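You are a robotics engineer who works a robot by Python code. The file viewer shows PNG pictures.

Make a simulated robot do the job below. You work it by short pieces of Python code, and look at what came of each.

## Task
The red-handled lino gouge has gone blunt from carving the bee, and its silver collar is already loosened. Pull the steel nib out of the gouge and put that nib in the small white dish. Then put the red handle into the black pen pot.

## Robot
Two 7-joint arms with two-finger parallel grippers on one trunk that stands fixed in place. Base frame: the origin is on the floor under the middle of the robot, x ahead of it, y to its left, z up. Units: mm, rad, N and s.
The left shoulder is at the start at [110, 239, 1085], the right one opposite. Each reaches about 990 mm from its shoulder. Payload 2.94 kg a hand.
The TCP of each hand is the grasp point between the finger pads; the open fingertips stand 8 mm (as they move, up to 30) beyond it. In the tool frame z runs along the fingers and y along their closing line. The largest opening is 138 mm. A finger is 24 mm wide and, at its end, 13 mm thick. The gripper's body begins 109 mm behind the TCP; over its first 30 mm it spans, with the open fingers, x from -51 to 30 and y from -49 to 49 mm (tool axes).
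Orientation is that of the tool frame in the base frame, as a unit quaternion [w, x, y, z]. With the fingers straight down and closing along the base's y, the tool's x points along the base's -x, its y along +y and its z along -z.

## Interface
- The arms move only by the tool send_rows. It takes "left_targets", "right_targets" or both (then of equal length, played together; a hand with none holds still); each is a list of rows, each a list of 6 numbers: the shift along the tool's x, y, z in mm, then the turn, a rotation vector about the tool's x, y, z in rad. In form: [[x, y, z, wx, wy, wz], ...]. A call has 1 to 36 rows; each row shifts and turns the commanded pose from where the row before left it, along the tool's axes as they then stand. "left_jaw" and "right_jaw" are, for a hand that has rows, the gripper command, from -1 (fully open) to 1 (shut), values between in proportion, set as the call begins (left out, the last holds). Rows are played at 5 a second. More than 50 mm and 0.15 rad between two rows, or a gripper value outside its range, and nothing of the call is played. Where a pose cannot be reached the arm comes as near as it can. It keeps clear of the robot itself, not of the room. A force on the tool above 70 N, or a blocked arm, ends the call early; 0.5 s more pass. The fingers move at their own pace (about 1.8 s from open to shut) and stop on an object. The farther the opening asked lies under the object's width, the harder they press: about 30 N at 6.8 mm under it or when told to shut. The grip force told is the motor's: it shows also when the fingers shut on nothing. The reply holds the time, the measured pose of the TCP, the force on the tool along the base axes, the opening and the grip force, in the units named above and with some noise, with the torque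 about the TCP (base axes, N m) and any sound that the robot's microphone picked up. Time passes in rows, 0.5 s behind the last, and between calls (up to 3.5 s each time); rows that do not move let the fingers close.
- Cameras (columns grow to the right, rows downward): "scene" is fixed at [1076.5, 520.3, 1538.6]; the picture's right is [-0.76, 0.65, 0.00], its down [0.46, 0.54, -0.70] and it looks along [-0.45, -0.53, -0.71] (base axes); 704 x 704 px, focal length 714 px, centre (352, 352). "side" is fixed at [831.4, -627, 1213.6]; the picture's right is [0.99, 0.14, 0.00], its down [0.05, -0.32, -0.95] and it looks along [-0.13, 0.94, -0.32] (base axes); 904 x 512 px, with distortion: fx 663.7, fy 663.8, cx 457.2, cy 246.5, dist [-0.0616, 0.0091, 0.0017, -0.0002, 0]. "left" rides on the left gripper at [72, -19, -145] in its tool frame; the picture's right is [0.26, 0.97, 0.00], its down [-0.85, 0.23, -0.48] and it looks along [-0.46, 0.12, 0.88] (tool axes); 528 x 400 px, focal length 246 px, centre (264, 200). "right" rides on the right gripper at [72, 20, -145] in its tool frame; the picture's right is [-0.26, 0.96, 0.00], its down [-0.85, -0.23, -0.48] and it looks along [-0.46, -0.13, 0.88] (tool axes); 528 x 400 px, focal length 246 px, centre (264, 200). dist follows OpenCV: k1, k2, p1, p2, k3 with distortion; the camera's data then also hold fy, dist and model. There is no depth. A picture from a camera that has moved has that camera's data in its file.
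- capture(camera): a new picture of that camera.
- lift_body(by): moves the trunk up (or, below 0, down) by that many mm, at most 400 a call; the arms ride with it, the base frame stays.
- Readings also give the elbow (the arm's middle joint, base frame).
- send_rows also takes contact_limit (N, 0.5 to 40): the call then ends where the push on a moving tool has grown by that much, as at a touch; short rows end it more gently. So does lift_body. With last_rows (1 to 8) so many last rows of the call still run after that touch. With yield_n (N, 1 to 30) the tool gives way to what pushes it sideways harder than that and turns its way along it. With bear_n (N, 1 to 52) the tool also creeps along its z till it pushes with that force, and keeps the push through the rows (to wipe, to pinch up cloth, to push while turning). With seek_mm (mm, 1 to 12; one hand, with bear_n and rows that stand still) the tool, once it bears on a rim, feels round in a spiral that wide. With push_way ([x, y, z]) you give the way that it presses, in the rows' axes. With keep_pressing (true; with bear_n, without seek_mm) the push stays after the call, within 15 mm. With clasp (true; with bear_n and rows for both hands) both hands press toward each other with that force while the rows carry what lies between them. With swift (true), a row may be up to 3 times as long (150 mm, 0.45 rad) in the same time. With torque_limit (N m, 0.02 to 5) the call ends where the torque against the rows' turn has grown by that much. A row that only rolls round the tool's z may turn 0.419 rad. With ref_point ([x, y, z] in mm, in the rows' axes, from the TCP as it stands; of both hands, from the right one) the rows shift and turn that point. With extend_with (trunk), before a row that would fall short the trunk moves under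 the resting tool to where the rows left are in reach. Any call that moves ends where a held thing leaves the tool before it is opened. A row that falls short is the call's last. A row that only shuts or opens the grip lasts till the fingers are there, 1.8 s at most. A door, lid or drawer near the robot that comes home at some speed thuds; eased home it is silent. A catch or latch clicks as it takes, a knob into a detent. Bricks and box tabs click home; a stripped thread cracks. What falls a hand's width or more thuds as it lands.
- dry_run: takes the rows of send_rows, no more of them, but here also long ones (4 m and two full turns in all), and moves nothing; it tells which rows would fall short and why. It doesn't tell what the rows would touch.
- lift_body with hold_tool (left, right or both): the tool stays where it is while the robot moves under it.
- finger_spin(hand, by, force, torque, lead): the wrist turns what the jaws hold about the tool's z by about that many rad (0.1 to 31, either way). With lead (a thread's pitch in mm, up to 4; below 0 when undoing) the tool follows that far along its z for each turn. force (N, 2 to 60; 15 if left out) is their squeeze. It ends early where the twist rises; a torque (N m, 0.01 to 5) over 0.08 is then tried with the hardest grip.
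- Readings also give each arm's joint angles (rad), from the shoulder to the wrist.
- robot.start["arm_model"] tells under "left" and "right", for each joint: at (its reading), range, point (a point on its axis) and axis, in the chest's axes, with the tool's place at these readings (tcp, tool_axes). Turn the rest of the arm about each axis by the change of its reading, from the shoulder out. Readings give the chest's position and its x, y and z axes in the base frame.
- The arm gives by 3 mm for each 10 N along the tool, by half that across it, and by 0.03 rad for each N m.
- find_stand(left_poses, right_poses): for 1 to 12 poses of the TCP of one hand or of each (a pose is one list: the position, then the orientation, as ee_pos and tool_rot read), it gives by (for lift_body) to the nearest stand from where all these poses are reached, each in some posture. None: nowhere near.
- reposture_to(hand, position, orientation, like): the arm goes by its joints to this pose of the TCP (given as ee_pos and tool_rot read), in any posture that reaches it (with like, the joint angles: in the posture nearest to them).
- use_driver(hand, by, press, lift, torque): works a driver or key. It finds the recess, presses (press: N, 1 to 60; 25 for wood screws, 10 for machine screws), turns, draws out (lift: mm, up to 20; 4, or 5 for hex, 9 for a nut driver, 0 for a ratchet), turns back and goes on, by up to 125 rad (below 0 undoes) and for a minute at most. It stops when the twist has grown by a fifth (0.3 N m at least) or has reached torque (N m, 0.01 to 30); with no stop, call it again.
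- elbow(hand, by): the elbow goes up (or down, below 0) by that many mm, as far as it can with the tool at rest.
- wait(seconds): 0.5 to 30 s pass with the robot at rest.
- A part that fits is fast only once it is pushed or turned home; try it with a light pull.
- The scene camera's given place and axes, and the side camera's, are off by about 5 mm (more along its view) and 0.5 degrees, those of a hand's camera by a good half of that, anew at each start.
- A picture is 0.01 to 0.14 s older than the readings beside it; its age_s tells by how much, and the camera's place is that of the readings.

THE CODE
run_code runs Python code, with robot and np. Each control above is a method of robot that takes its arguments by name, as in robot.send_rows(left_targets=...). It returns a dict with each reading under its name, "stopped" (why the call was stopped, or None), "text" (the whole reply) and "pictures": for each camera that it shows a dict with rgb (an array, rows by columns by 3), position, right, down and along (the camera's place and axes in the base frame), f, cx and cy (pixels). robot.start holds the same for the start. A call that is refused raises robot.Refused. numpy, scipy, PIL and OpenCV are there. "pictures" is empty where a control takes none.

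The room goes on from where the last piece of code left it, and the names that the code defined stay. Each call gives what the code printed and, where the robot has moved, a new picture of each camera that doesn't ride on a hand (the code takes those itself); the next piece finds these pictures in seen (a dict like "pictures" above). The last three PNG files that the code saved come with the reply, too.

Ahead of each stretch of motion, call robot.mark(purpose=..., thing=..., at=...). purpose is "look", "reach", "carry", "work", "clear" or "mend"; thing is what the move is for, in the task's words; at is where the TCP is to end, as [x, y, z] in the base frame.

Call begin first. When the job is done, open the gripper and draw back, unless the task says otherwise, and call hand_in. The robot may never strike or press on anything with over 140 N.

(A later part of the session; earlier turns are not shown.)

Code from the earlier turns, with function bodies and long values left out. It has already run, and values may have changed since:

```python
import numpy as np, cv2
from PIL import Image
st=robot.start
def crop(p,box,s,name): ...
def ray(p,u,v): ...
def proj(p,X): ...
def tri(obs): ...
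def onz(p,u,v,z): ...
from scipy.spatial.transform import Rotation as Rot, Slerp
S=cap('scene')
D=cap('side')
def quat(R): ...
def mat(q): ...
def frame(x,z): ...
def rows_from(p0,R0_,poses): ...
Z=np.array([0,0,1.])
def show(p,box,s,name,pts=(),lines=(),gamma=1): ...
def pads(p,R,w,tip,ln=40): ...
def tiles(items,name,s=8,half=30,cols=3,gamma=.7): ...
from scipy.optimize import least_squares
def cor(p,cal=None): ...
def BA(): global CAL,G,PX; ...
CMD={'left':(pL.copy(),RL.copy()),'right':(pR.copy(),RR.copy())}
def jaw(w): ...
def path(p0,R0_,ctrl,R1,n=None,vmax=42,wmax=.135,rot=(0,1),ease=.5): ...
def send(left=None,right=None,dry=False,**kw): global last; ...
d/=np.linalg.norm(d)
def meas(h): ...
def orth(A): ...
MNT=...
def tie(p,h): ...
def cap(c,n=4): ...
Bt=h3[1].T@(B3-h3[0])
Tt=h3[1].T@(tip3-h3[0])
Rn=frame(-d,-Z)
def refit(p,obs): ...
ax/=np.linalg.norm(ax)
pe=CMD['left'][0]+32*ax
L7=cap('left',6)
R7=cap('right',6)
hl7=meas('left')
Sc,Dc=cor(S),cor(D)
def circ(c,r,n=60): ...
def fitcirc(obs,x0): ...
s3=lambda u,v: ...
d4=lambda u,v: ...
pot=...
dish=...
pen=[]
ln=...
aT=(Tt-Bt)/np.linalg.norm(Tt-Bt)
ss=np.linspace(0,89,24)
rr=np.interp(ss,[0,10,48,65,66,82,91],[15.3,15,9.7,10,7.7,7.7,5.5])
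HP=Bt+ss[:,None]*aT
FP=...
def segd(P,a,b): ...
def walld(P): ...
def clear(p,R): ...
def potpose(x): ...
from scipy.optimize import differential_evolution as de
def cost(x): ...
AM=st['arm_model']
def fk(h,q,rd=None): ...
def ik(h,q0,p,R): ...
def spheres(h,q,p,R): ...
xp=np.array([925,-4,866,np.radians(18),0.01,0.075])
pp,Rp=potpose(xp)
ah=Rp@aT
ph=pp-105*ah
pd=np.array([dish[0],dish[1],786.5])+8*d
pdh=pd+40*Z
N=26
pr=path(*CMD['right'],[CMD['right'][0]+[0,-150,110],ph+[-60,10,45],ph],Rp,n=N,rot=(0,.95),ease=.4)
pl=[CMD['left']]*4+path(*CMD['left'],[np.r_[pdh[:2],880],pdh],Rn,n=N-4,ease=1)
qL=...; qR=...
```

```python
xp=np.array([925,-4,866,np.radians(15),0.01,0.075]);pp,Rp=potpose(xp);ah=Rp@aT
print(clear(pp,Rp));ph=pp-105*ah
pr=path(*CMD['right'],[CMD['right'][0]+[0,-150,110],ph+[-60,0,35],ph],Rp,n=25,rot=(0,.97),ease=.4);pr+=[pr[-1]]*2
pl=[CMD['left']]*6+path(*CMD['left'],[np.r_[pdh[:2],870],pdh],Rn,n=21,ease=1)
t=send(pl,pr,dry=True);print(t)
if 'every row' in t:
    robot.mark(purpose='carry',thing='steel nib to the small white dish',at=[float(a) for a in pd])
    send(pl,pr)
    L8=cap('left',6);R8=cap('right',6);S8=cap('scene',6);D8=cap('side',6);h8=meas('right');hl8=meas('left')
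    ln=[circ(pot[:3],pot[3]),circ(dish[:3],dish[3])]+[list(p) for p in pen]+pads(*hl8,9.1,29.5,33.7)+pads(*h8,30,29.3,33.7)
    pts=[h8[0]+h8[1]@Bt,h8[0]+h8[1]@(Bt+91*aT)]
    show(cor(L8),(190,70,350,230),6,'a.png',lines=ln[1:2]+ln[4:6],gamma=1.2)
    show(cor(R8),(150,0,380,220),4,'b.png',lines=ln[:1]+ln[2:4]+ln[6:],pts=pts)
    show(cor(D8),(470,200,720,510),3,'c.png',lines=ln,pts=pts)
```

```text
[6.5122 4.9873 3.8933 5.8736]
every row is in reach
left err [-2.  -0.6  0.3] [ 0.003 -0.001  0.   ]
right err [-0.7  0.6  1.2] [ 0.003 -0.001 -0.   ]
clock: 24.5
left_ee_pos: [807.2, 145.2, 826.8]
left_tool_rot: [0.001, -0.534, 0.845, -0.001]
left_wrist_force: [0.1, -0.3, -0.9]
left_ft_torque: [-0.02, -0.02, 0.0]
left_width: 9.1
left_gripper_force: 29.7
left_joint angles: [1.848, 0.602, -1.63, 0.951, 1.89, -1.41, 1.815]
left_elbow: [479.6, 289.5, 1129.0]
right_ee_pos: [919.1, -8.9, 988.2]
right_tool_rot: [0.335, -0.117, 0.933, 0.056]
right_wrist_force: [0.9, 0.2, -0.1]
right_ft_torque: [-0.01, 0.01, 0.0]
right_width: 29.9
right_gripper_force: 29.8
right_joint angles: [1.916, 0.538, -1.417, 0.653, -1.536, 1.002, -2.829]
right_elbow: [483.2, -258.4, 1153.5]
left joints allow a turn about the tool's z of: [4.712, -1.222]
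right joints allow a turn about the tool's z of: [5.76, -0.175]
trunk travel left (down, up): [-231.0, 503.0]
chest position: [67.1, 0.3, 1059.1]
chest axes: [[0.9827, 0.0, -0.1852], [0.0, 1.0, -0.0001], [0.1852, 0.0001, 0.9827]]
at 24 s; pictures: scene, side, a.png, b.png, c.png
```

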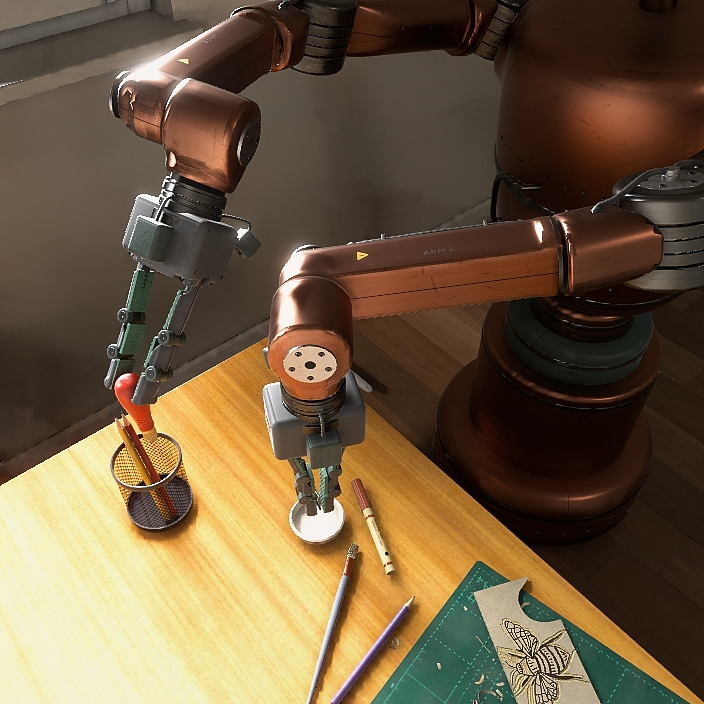

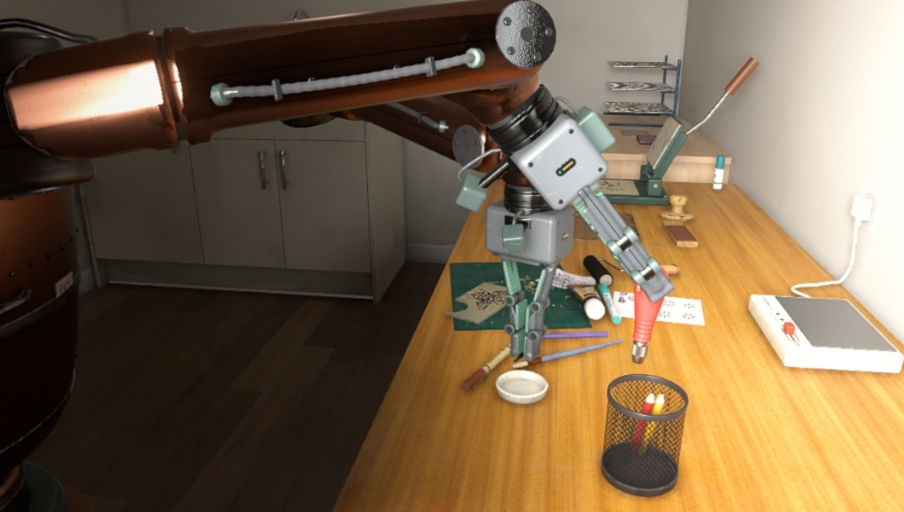

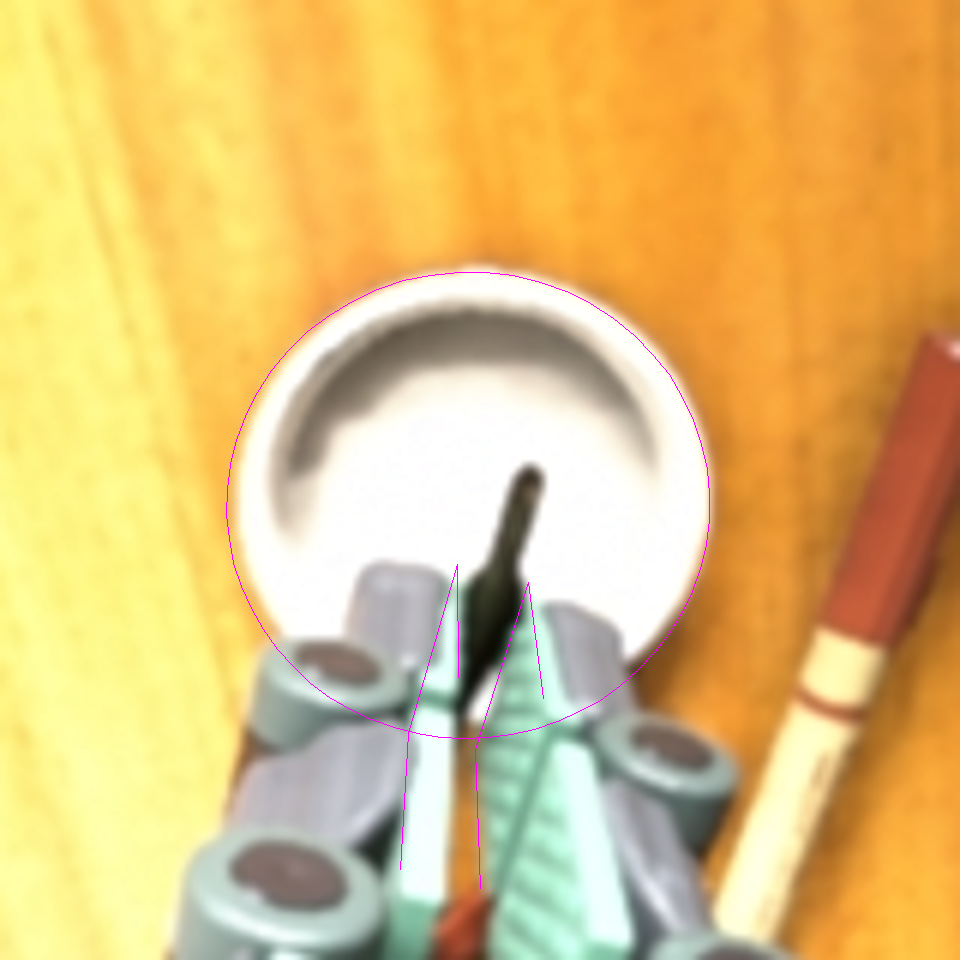

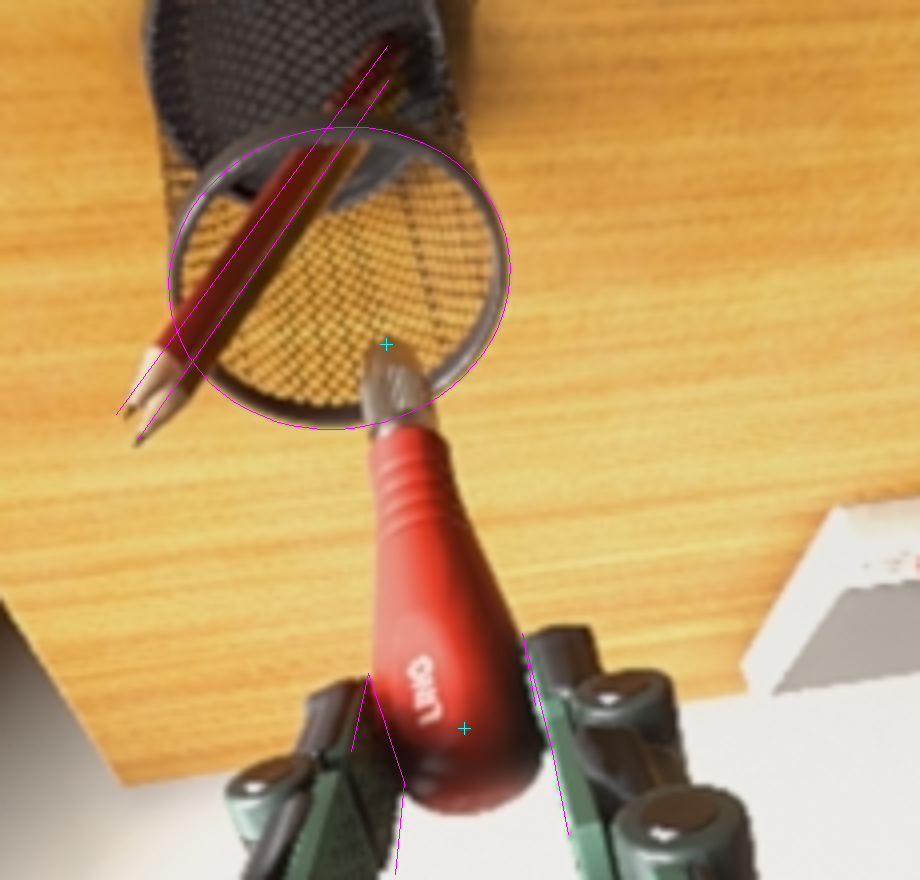

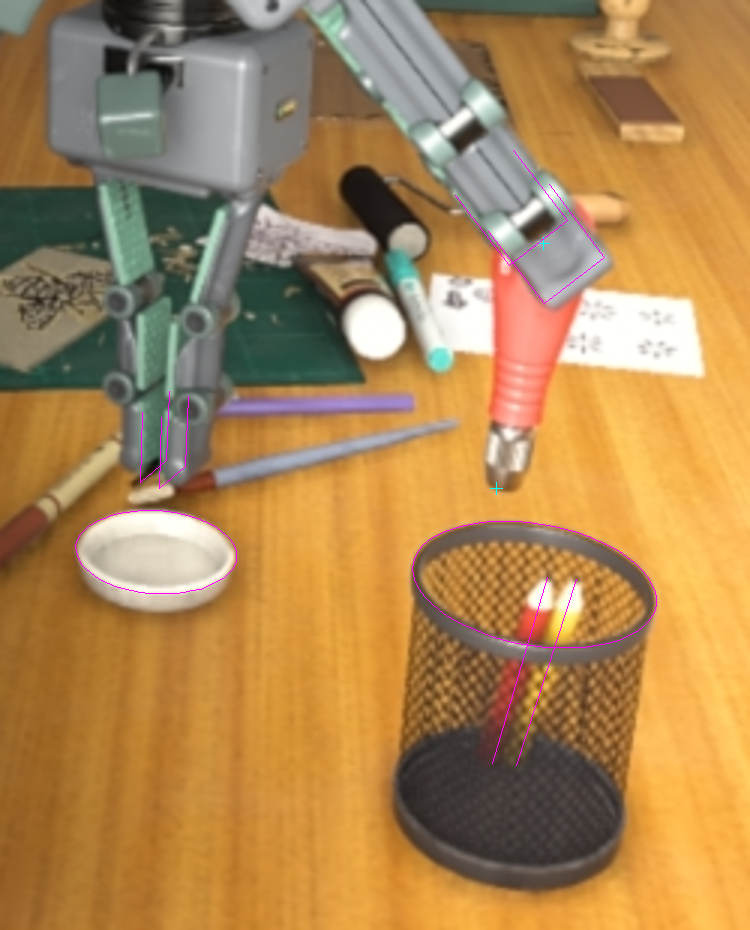

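```python
pd=np.array([dish[0]+.3,dish[1],786.])+4*d
robot.mark(purpose='carry',thing='steel nib into the small white dish',at=[float(a) for a in pd])
send(left=path(*CMD['left'],[pd],Rn,n=6,ease=1),contact_limit=3)
L9=cap('left',2)
if not last['stopped']:
    robot.mark(purpose='clear',thing='steel nib in the small white dish',at=[float(a) for a in pd])
    send(left=[CMD['left']],left_jaw=jaw(16))
L10=cap('left',4);D10=cap('side',4)
show(L9,(190,70,350,230),5,'a.png',gamma=1.2);show(L10,(190,70,350,230),5,'b.png',gamma=1.2);show(D10,(470,330,580,420),8,'c.png')
```

```text
left err [-1.3 -1.2  1. ] [ 0.003 -0.001  0.   ]
clock: 26.7
left_ee_pos: [806.5, 141.0, 787.0]
left_tool_rot: [0.001, -0.534, 0.845, -0.001]
left_wrist_force: [-0.6, 0.0, -0.3]
left_ft_torque: [0.01, 0.0, 0.0]
left_width: 9.1
left_gripper_force: 30.0
left_joint angles: [1.792, 0.578, -1.632, 0.951, 1.855, -1.361, 1.827]
left_elbow: [482.6, 287.0, 1106.7]
right_ee_pos: [919.2, -8.8, 988.2]
right_tool_rot: [0.336, -0.117, 0.933, 0.056]
right_wrist_force: [-0.5, 0.7, -0.6]
right_ft_torque: [0.02, 0.03, -0.04]
right_width: 29.9
right_gripper_force: 29.7
right_joint angles: [1.916, 0.538, -1.417, 0.653, -1.536, 1.002, -2.827]
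right_elbow: [483.2, -258.4, 1153.5]
left joints allow a turn about the tool's z of: [4.712, -1.222]
trunk travel left (down, up): [-231.0, 503.0]
chest position: [67.2, 0.3, 1059.1]
chest axes: [[0.9827, 0.0, -0.1853], [0.0, 1.0, 0.0], [0.1853, 0.0, 0.9827]]
left err [-1.8 -0.7  1.3] [ 0.003 -0.001  0.   ]
clock: 27.2
left_ee_pos: [806.0, 141.5, 787.3]
left_tool_rot: [0.001, -0.534, 0.845, -0.001]
left_wrist_force: [-0.1, 0.2, 0.1]
left_mean force: [-0.1, -0.09, 0.0]
left_ft_torque: [0.01, -0.04, -0.03]
left_width: 16.0
left_gripper_force: 0.1
left_joint angles: [1.792, 0.581, -1.63, 0.953, 1.855, -1.361, 1.827]
left_elbow: [482.5, 285.5, 1106.9]
right_ee_pos: [919.1, -8.8, 988.3]
right_tool_rot: [0.336, -0.117, 0.933, 0.056]
right_wrist_force: [-0.7, 0.2, -0.7]
right_mean force: [-0.16, -0.05, -0.22]
right_ft_torque: [-0.03, -0.01, 0.02]
right_width: 29.9
right_gripper_force: 29.9
right_joint angles: [1.916, 0.538, -1.417, 0.653, -1.536, 1.002, -2.827]
right_elbow: [483.2, -258.4, 1153.5]
left joints allow a turn about the tool's z of: [4.712, -1.222]
trunk travel left (down, up): [-231.0, 503.0]
chest position: [67.1, 0.3, 1059.1]
chest axes: [[0.9827, 0.0, -0.1852], [0.0, 1.0, 0.0], [0.1852, 0.0, 0.9827]]
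at 27 s; pictures: scene, side, a.png, b.png, c.png
```

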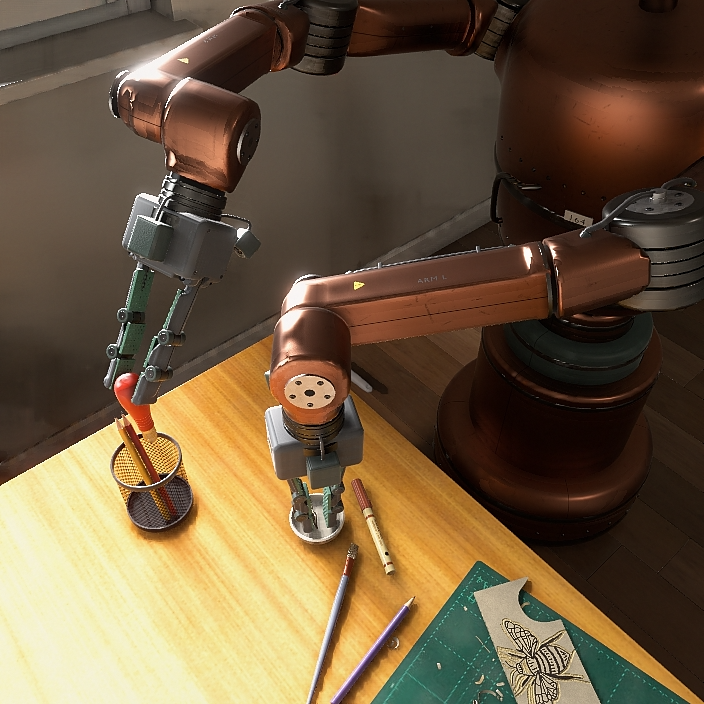

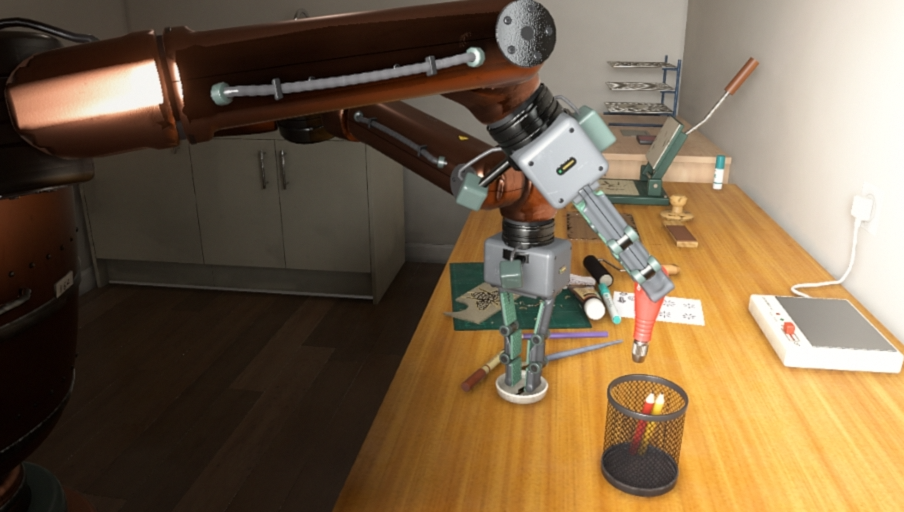

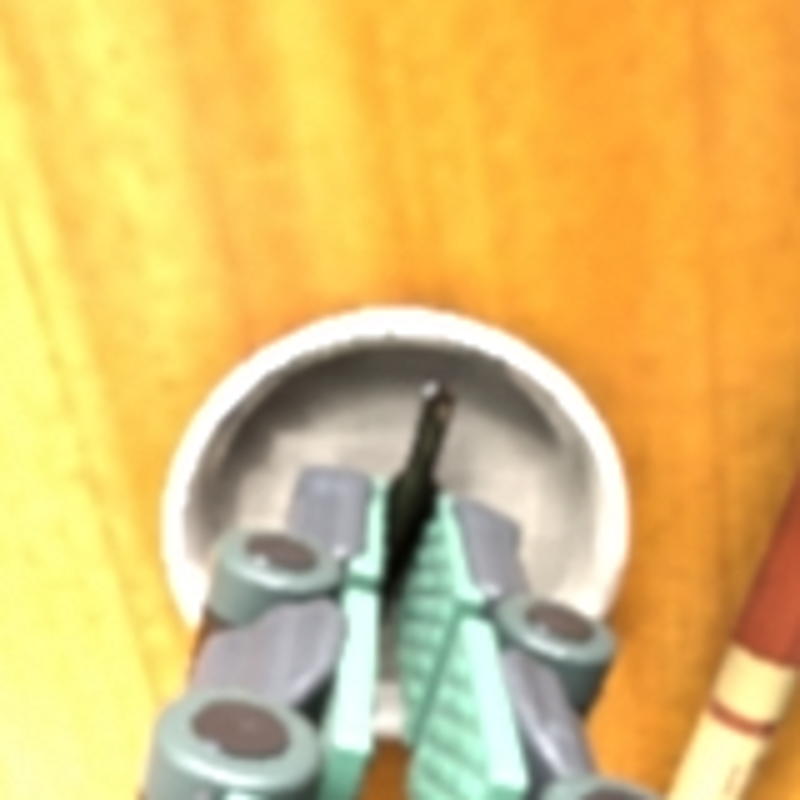

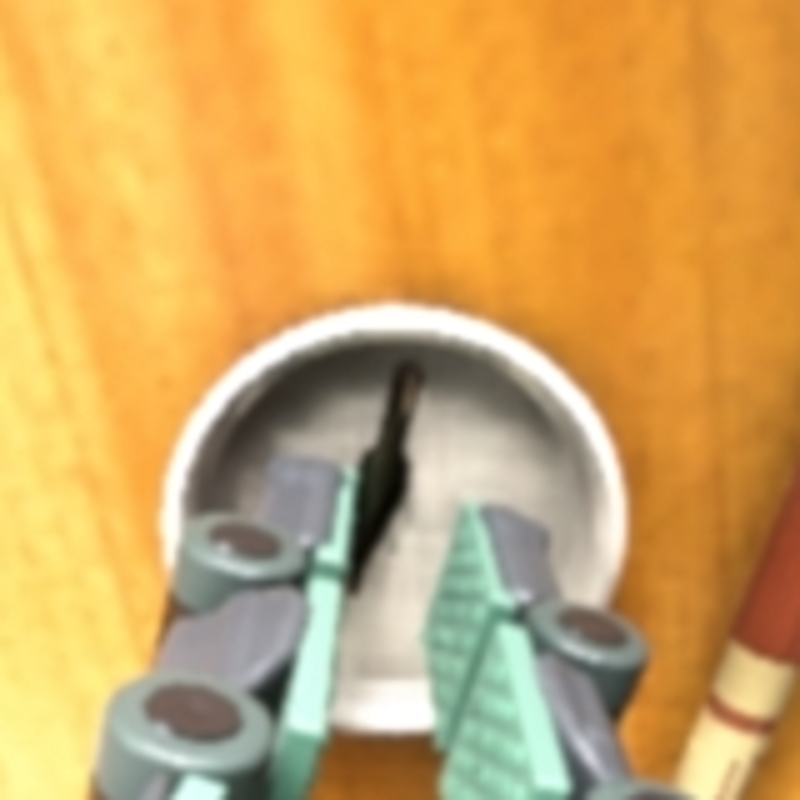

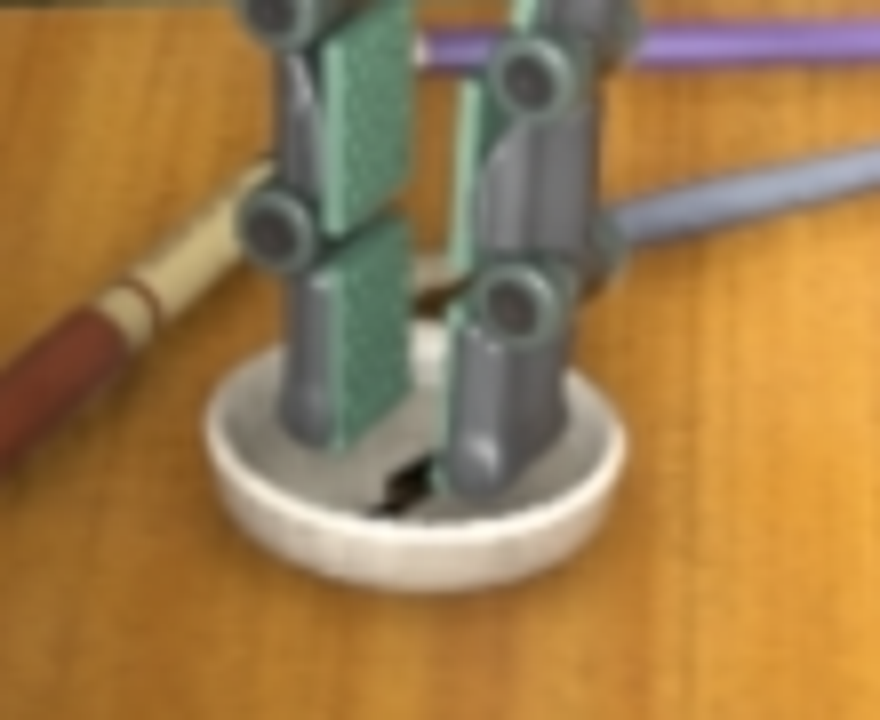

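```python
pa=np.array([755,280,920.])
robot.mark(purpose='clear',thing='steel nib in the small white dish',at=[float(a) for a in pa])
send(left=path(*CMD['left'],[pd+70*Z,pd+[0,10,125],pa],Rn,n=9,ease=.8))
R11=cap('right',6);S11=cap('scene',6);D11=cap('side',6);h11=meas('right')
ln=[circ(pot[:3],pot[3])]+[list(p) for p in pen]+pads(*h11,30,29.3,33.7)
pts=[h11[0]+h11[1]@Bt,h11[0]+h11[1]@(Bt+91*aT)]
show(cor(S11),(90,350,210,540),5,'a.png',lines=ln,pts=pts,gamma=1.2)
show(cor(D11),(590,250,710,450),5,'b.png',lines=ln,pts=pts)
show(S11,(280,480,360,560),8,'c.png')
```

```text
left err [-1.   0.7  0.2] [ 0.003 -0.001  0.003]
clock: 29.5
left_ee_pos: [754.0, 280.7, 920.2]
left_tool_rot: [0.001, -0.533, 0.846, -0.001]
left_wrist_force: [-0.9, 0.0, 0.4]
left_ft_torque: [0.0, 0.02, -0.04]
left_width: 16.0
left_gripper_force: 0.1
left_joint angles: [1.941, 1.011, -1.627, 1.314, 1.925, -1.491, 1.791]
left_elbow: [423.9, 420.0, 1195.8]
right_ee_pos: [920.0, -8.8, 987.0]
right_tool_rot: [0.336, -0.117, 0.933, 0.056]
right_wrist_force: [-0.1, 0.3, -0.8]
right_ft_torque: [0.03, 0.0, -0.03]
right_width: 29.9
right_gripper_force: 30.1
right_joint angles: [1.916, 0.539, -1.417, 0.656, -1.538, 1.0, -2.826]
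right_elbow: [480.3, -257.3, 1155.7]
left joints allow a turn about the tool's z of: [4.712, -1.222]
trunk travel left (down, up): [-231.0, 503.0]
chest position: [66.9, 1.7, 1059.7]
chest axes: [[0.9828, -0.0001, -0.1847], [0.0001, 1.0, -0.0003], [0.1847, 0.0003, 0.9828]]
at 29 s; pictures: scene, side, a.png, b.png, c.png
```

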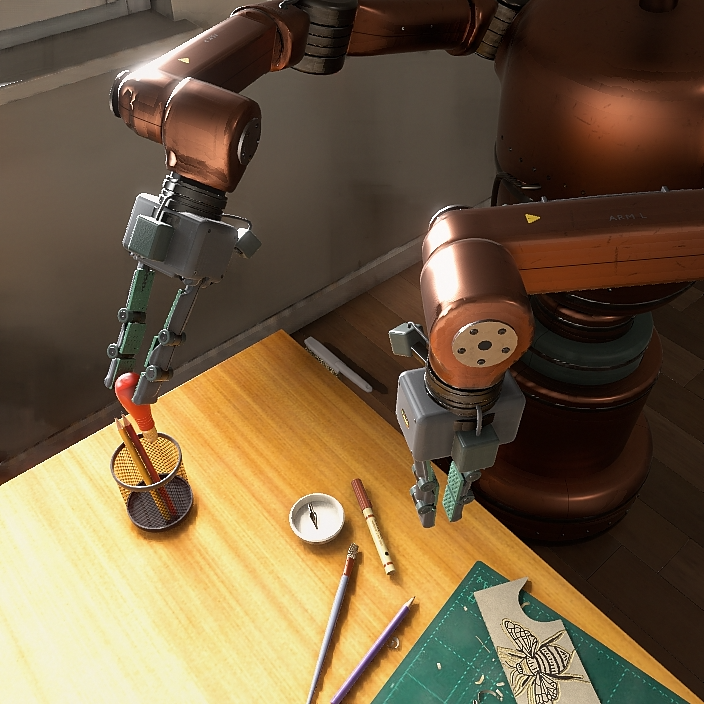

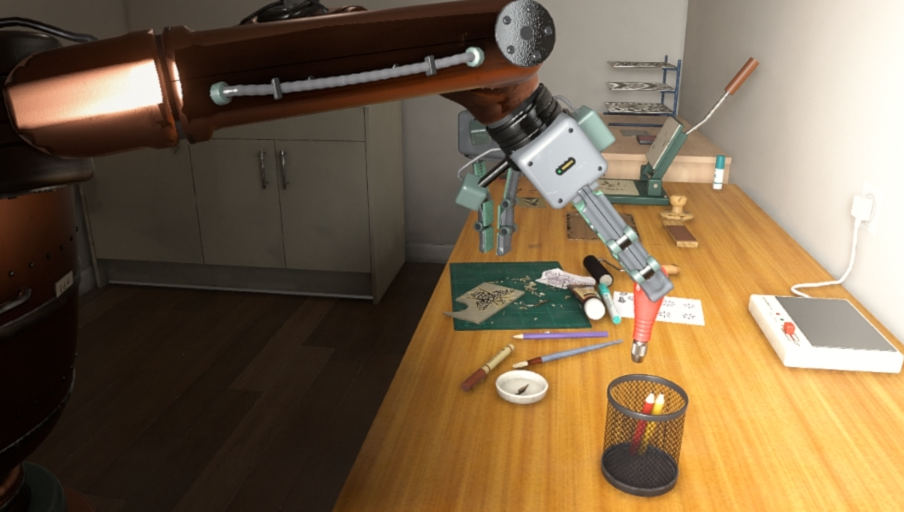

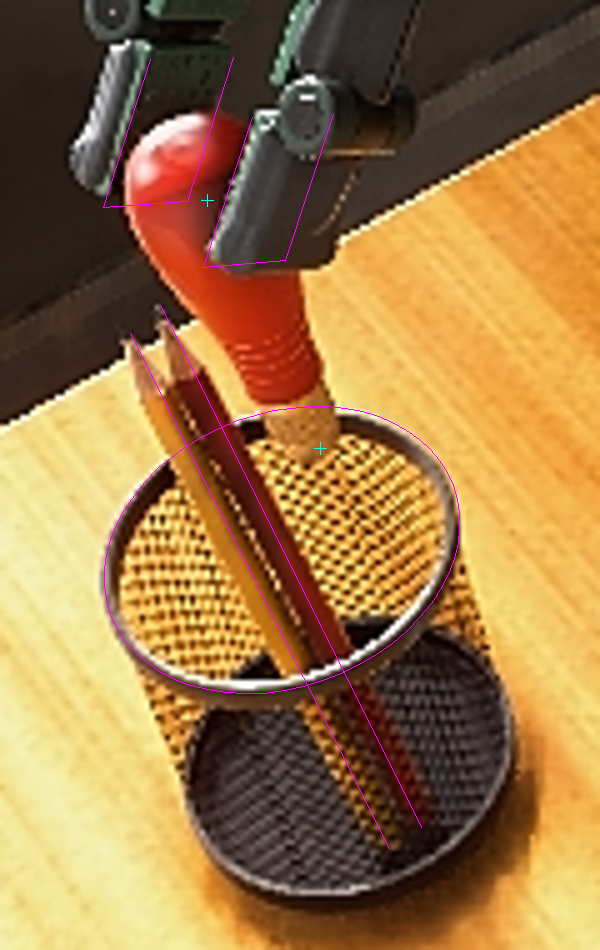

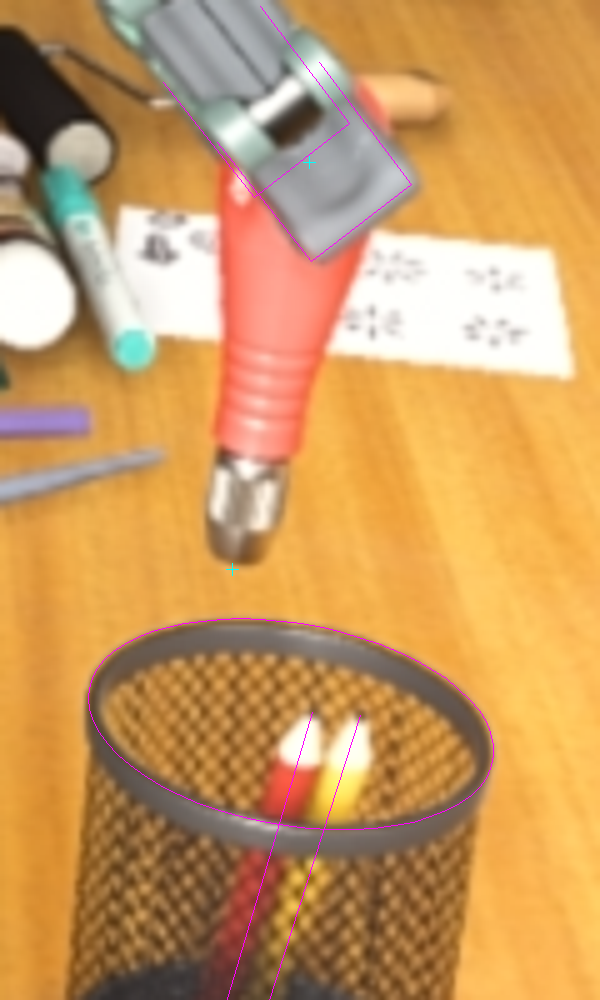

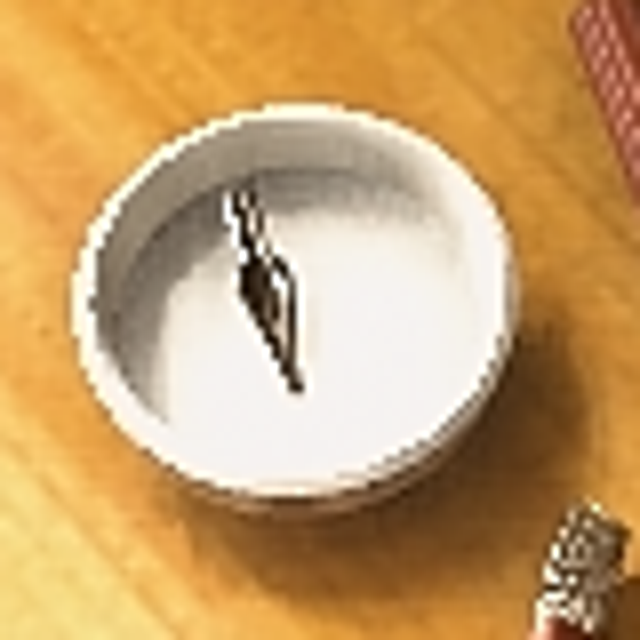

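```python
pp2=pp+[-.7,0,-1]
robot.mark(purpose='carry',thing='red handle into the black pen pot',at=[float(a) for a in pp2])
send(right=path(*CMD['right'],[pp2],Rp,n=12,ease=.7),contact_limit=2.5)
R12=cap('right',6);S12=cap('scene',6);D12=cap('side',6);h12=meas('right')
show(cor(S12),(90,370,220,550),5,'a.png')
show(cor(D12),(580,320,710,510),5,'b.png',gamma=.8)
show(cor(R12),(150,30,380,260),4,'c.png',gamma=.8)
```

```text
right err [-0.7  0.4  2. ] [ 0.004 -0.003 -0.001]
clock: 34.3
left_ee_pos: [754.1, 280.3, 920.3]
left_tool_rot: [0.001, -0.534, 0.845, -0.001]
left_wrist_force: [0.2, 0.9, 0.5]
left_ft_torque: [0.01, 0.02, -0.01]
left_width: 16.0
left_gripper_force: 0.0
left_joint angles: [1.941, 1.009, -1.627, 1.311, 1.925, -1.492, 1.789]
left_elbow: [423.9, 420.0, 1195.8]
right_ee_pos: [910.5, -8.0, 883.3]
right_tool_rot: [0.336, -0.117, 0.933, 0.056]
right_wrist_force: [0.6, 0.4, -0.9]
right_ft_torque: [0.02, 0.02, -0.01]
right_width: 29.9
right_gripper_force: 30.3
right_joint angles: [1.796, 0.548, -1.473, 0.778, -1.623, 0.86, -2.702]
right_elbow: [485.8, -273.9, 1111.9]
right joints allow a turn about the tool's z of: [5.585, -0.175]
trunk travel left (down, up): [-231.0, 503.0]
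chest position: [67.0, 1.5, 1059.7]
chest axes: [[0.9828, 0.0, -0.1847], [0.0, 1.0, -0.0001], [0.1847, 0.0001, 0.9828]]
at 34 s; pictures: scene, side, a.png, b.png, c.png
```

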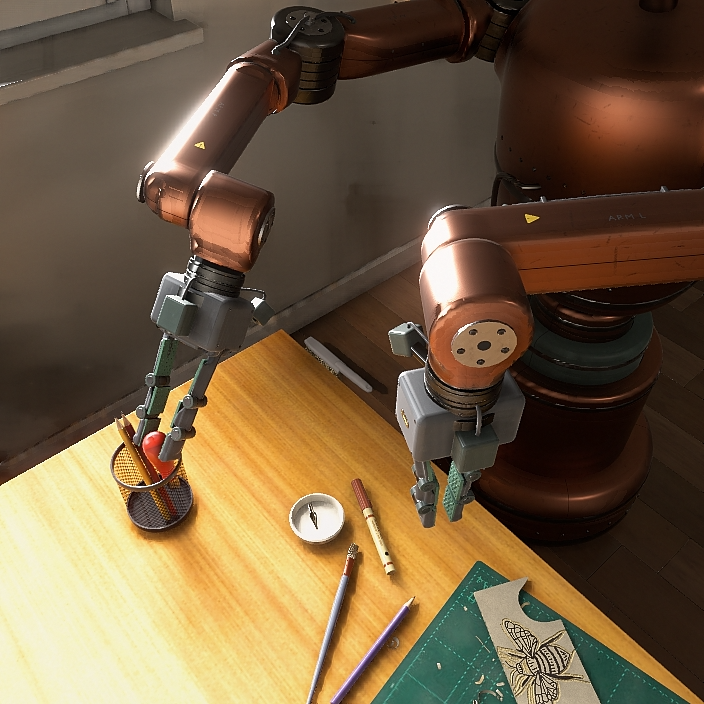

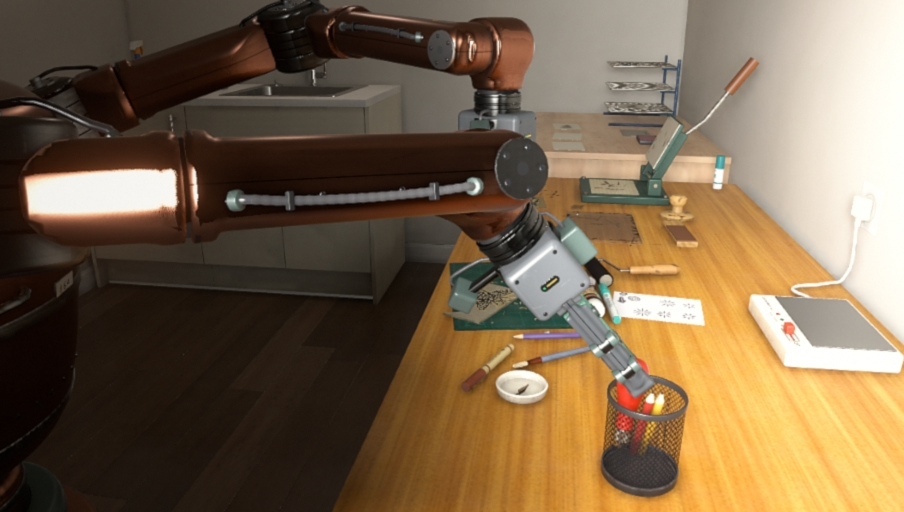

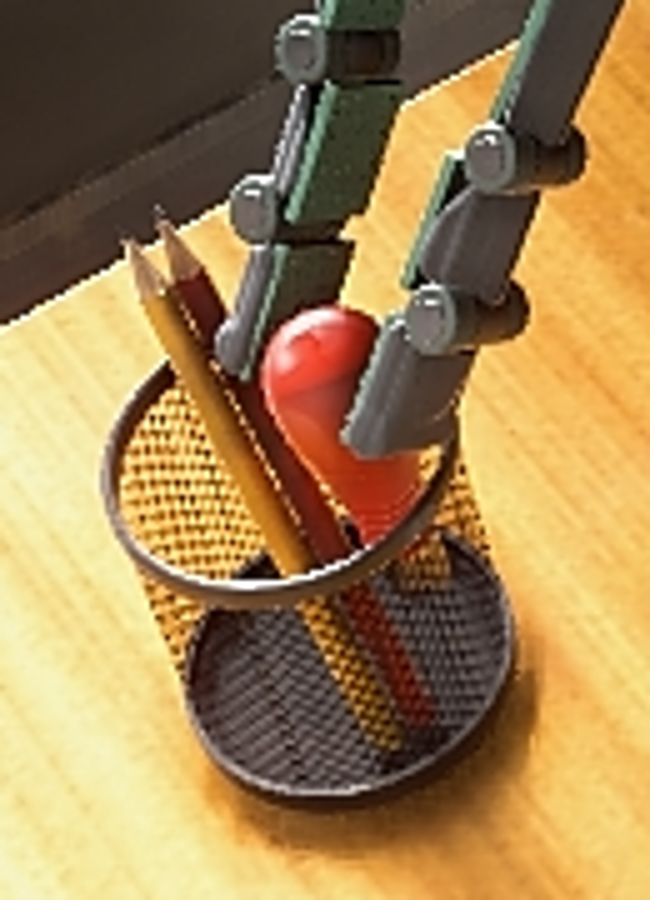

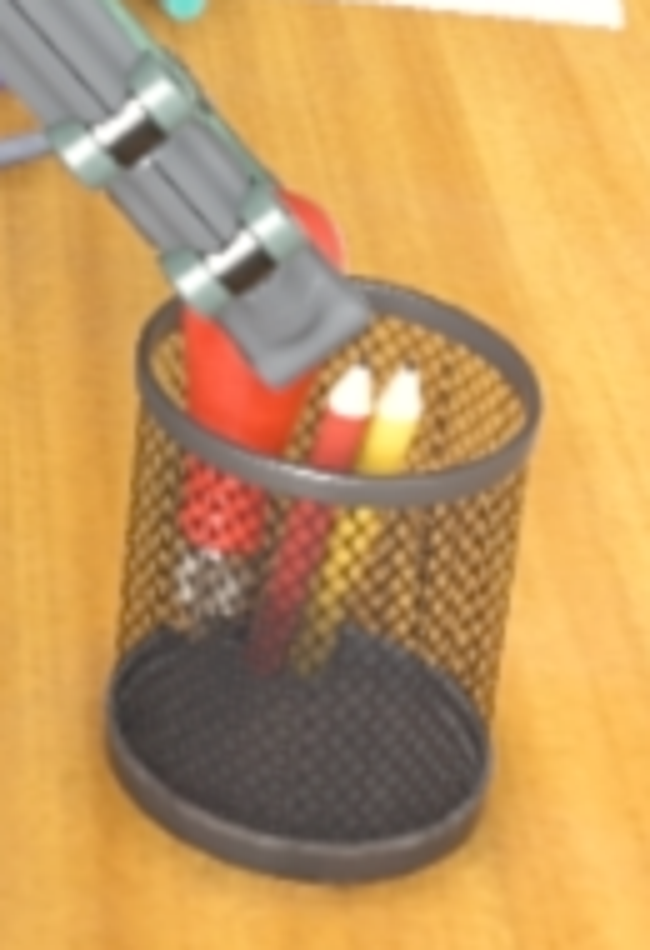

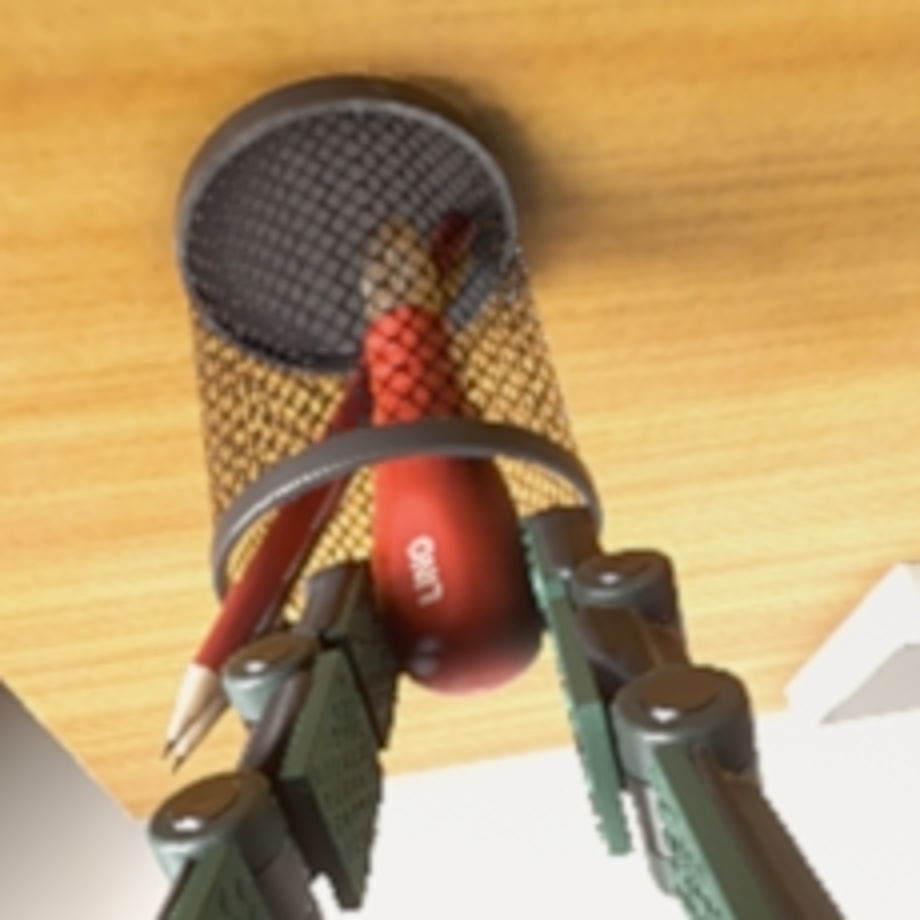

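```python
pb=pp2-150*Rp[:,2]+[0,-10,15]
robot.mark(purpose='clear',thing='red handle in the black pen pot',at=[float(a) for a in pb])
send(right=[CMD['right']],right_jaw=jaw(37))
D13=cap('side',1)
if last['right_gripper_force']<3 and not last['stopped']:
    ps=path(*CMD['right'],[pb],Rp,n=9,ease=.6)
    send(right=ps[:3])
    send(left=[CMD['left']]*6,right=ps[3:],right_jaw=-1,left_jaw=-1)
R14=cap('right',4);S14=cap('scene',4);D14=cap('side',4)
im=Image.new('RGB',(1300,950));im.paste(show(S14,(90,370,220,550),5,None),(0,0));im.paste(show(D14,(580,320,710,510),5,None,gamma=.8),(650,0));im.save('a.png')
Image.fromarray(np.clip(np.abs(S14['rgb'].astype(int)-S['rgb'])*3,0,255).astype(np.uint8)).save('b.png')
show(R14,(150,30,380,260),4,'c.png',gamma=.8)
```

```text
right err [-0.7  0.   1.9] [ 0.003 -0.001 -0.   ]
clock: 34.9
left_ee_pos: [754.1, 280.3, 920.4]
left_tool_rot: [0.001, -0.534, 0.845, -0.001]
left_wrist_force: [0.9, -1.4, -0.6]
left_mean force: [0.01, -0.42, -0.25]
left_ft_torque: [-0.01, -0.01, 0.02]
left_width: 16.0
left_gripper_force: 0.1
left_joint angles: [1.941, 1.009, -1.627, 1.311, 1.925, -1.492, 1.789]
left_elbow: [423.9, 420.0, 1195.8]
right_ee_pos: [910.5, -8.4, 883.2]
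right_tool_rot: [0.335, -0.117, 0.933, 0.056]
right_wrist_force: [0.0, 1.4, -0.6]
right_mean force: [-0.25, -0.2, -0.32]
right_ft_torque: [-0.02, 0.01, -0.03]
right_width: 36.5
right_gripper_force: 0.0
right_joint angles: [1.796, 0.55, -1.471, 0.778, -1.623, 0.86, -2.704]
right_elbow: [485.4, -274.0, 1112.5]
right joints allow a turn about the tool's z of: [5.585, -0.175]
trunk travel left (down, up): [-231.0, 503.0]
chest position: [66.9, 1.5, 1059.7]
chest axes: [[0.9828, 0.0, -0.1847], [0.0, 1.0, -0.0001], [0.1847, 0.0001, 0.9828]]
right err [-0.3  0.8 -1.2] [ 0.004 -0.003 -0.001]
clock: 36.3
left_ee_pos: [754.3, 280.4, 919.9]
left_tool_rot: [0.0, -0.534, 0.845, 0.0]
left_wrist_force: [0.0, -0.3, -0.3]
left_ft_torque: [0.01, 0.01, 0.03]
left_width: 16.0
left_gripper_force: 0.0
left_joint angles: [1.941, 1.007, -1.627, 1.311, 1.925, -1.492, 1.789]
left_elbow: [423.9, 420.0, 1195.8]
right_ee_pos: [884.5, -18.6, 917.8]
right_tool_rot: [0.336, -0.117, 0.933, 0.056]
right_wrist_force: [0.5, 0.0, 0.5]
right_ft_torque: [-0.02, 0.02, 0.0]
right_width: 36.5
right_gripper_force: 0.0
right_joint angles: [1.847, 0.654, -1.482, 0.958, -1.644, 0.908, -2.604]
right_elbow: [477.2, -309.9, 1140.1]
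right joints allow a turn about the tool's z of: [5.585, -0.349]
trunk travel left (down, up): [-231.0, 503.0]
chest position: [67.2, 1.6, 1059.7]
chest axes: [[0.9827, 0.0, -0.185], [-0.0001, 1.0, -0.0002], [0.185, 0.0002, 0.9827]]
left err [-0.3 -1.1 -0.3] [-0.004  0.002  0.   ]
right err [-0.4  0.3 -0.3] [ 0.004 -0.003 -0.001]
clock: 38.0
left_ee_pos: [754.7, 278.9, 919.7]
left_tool_rot: [-0.002, -0.534, 0.845, 0.001]
left_wrist_force: [-0.3, -0.2, 0.1]
left_ft_torque: [0.02, 0.05, 0.02]
left_width: 138.0
left_gripper_force: 0.3
left_joint angles: [1.941, 1.005, -1.623, 1.302, 1.929, -1.499, 1.785]
left_elbow: [424.0, 415.6, 1191.2]
right_ee_pos: [819.3, -46.1, 1011.5]
right_tool_rot: [0.336, -0.117, 0.933, 0.056]
right_wrist_force: [0.7, -0.1, 0.1]
right_ft_torque: [0.0, 0.02, 0.01]
right_width: 138.1
right_gripper_force: 0.0
right_joint angles: [1.993, 0.862, -1.492, 1.253, -1.6, 1.026, -2.489]
right_elbow: [443.0, -364.1, 1206.0]
left joints allow a turn about the tool's z of: [4.712, -1.222]
right joints allow a turn about the tool's z of: [5.411, -0.349]
trunk travel left (down, up): [-231.0, 503.0]
chest position: [67.3, 0.4, 1059.6]
chest axes: [[0.9826, 0.0, -0.1857], [0.0, 1.0, -0.0002], [0.1857, 0.0002, 0.9826]]
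at 38 s; pictures: scene, side, a.png, b.png, c.png
```

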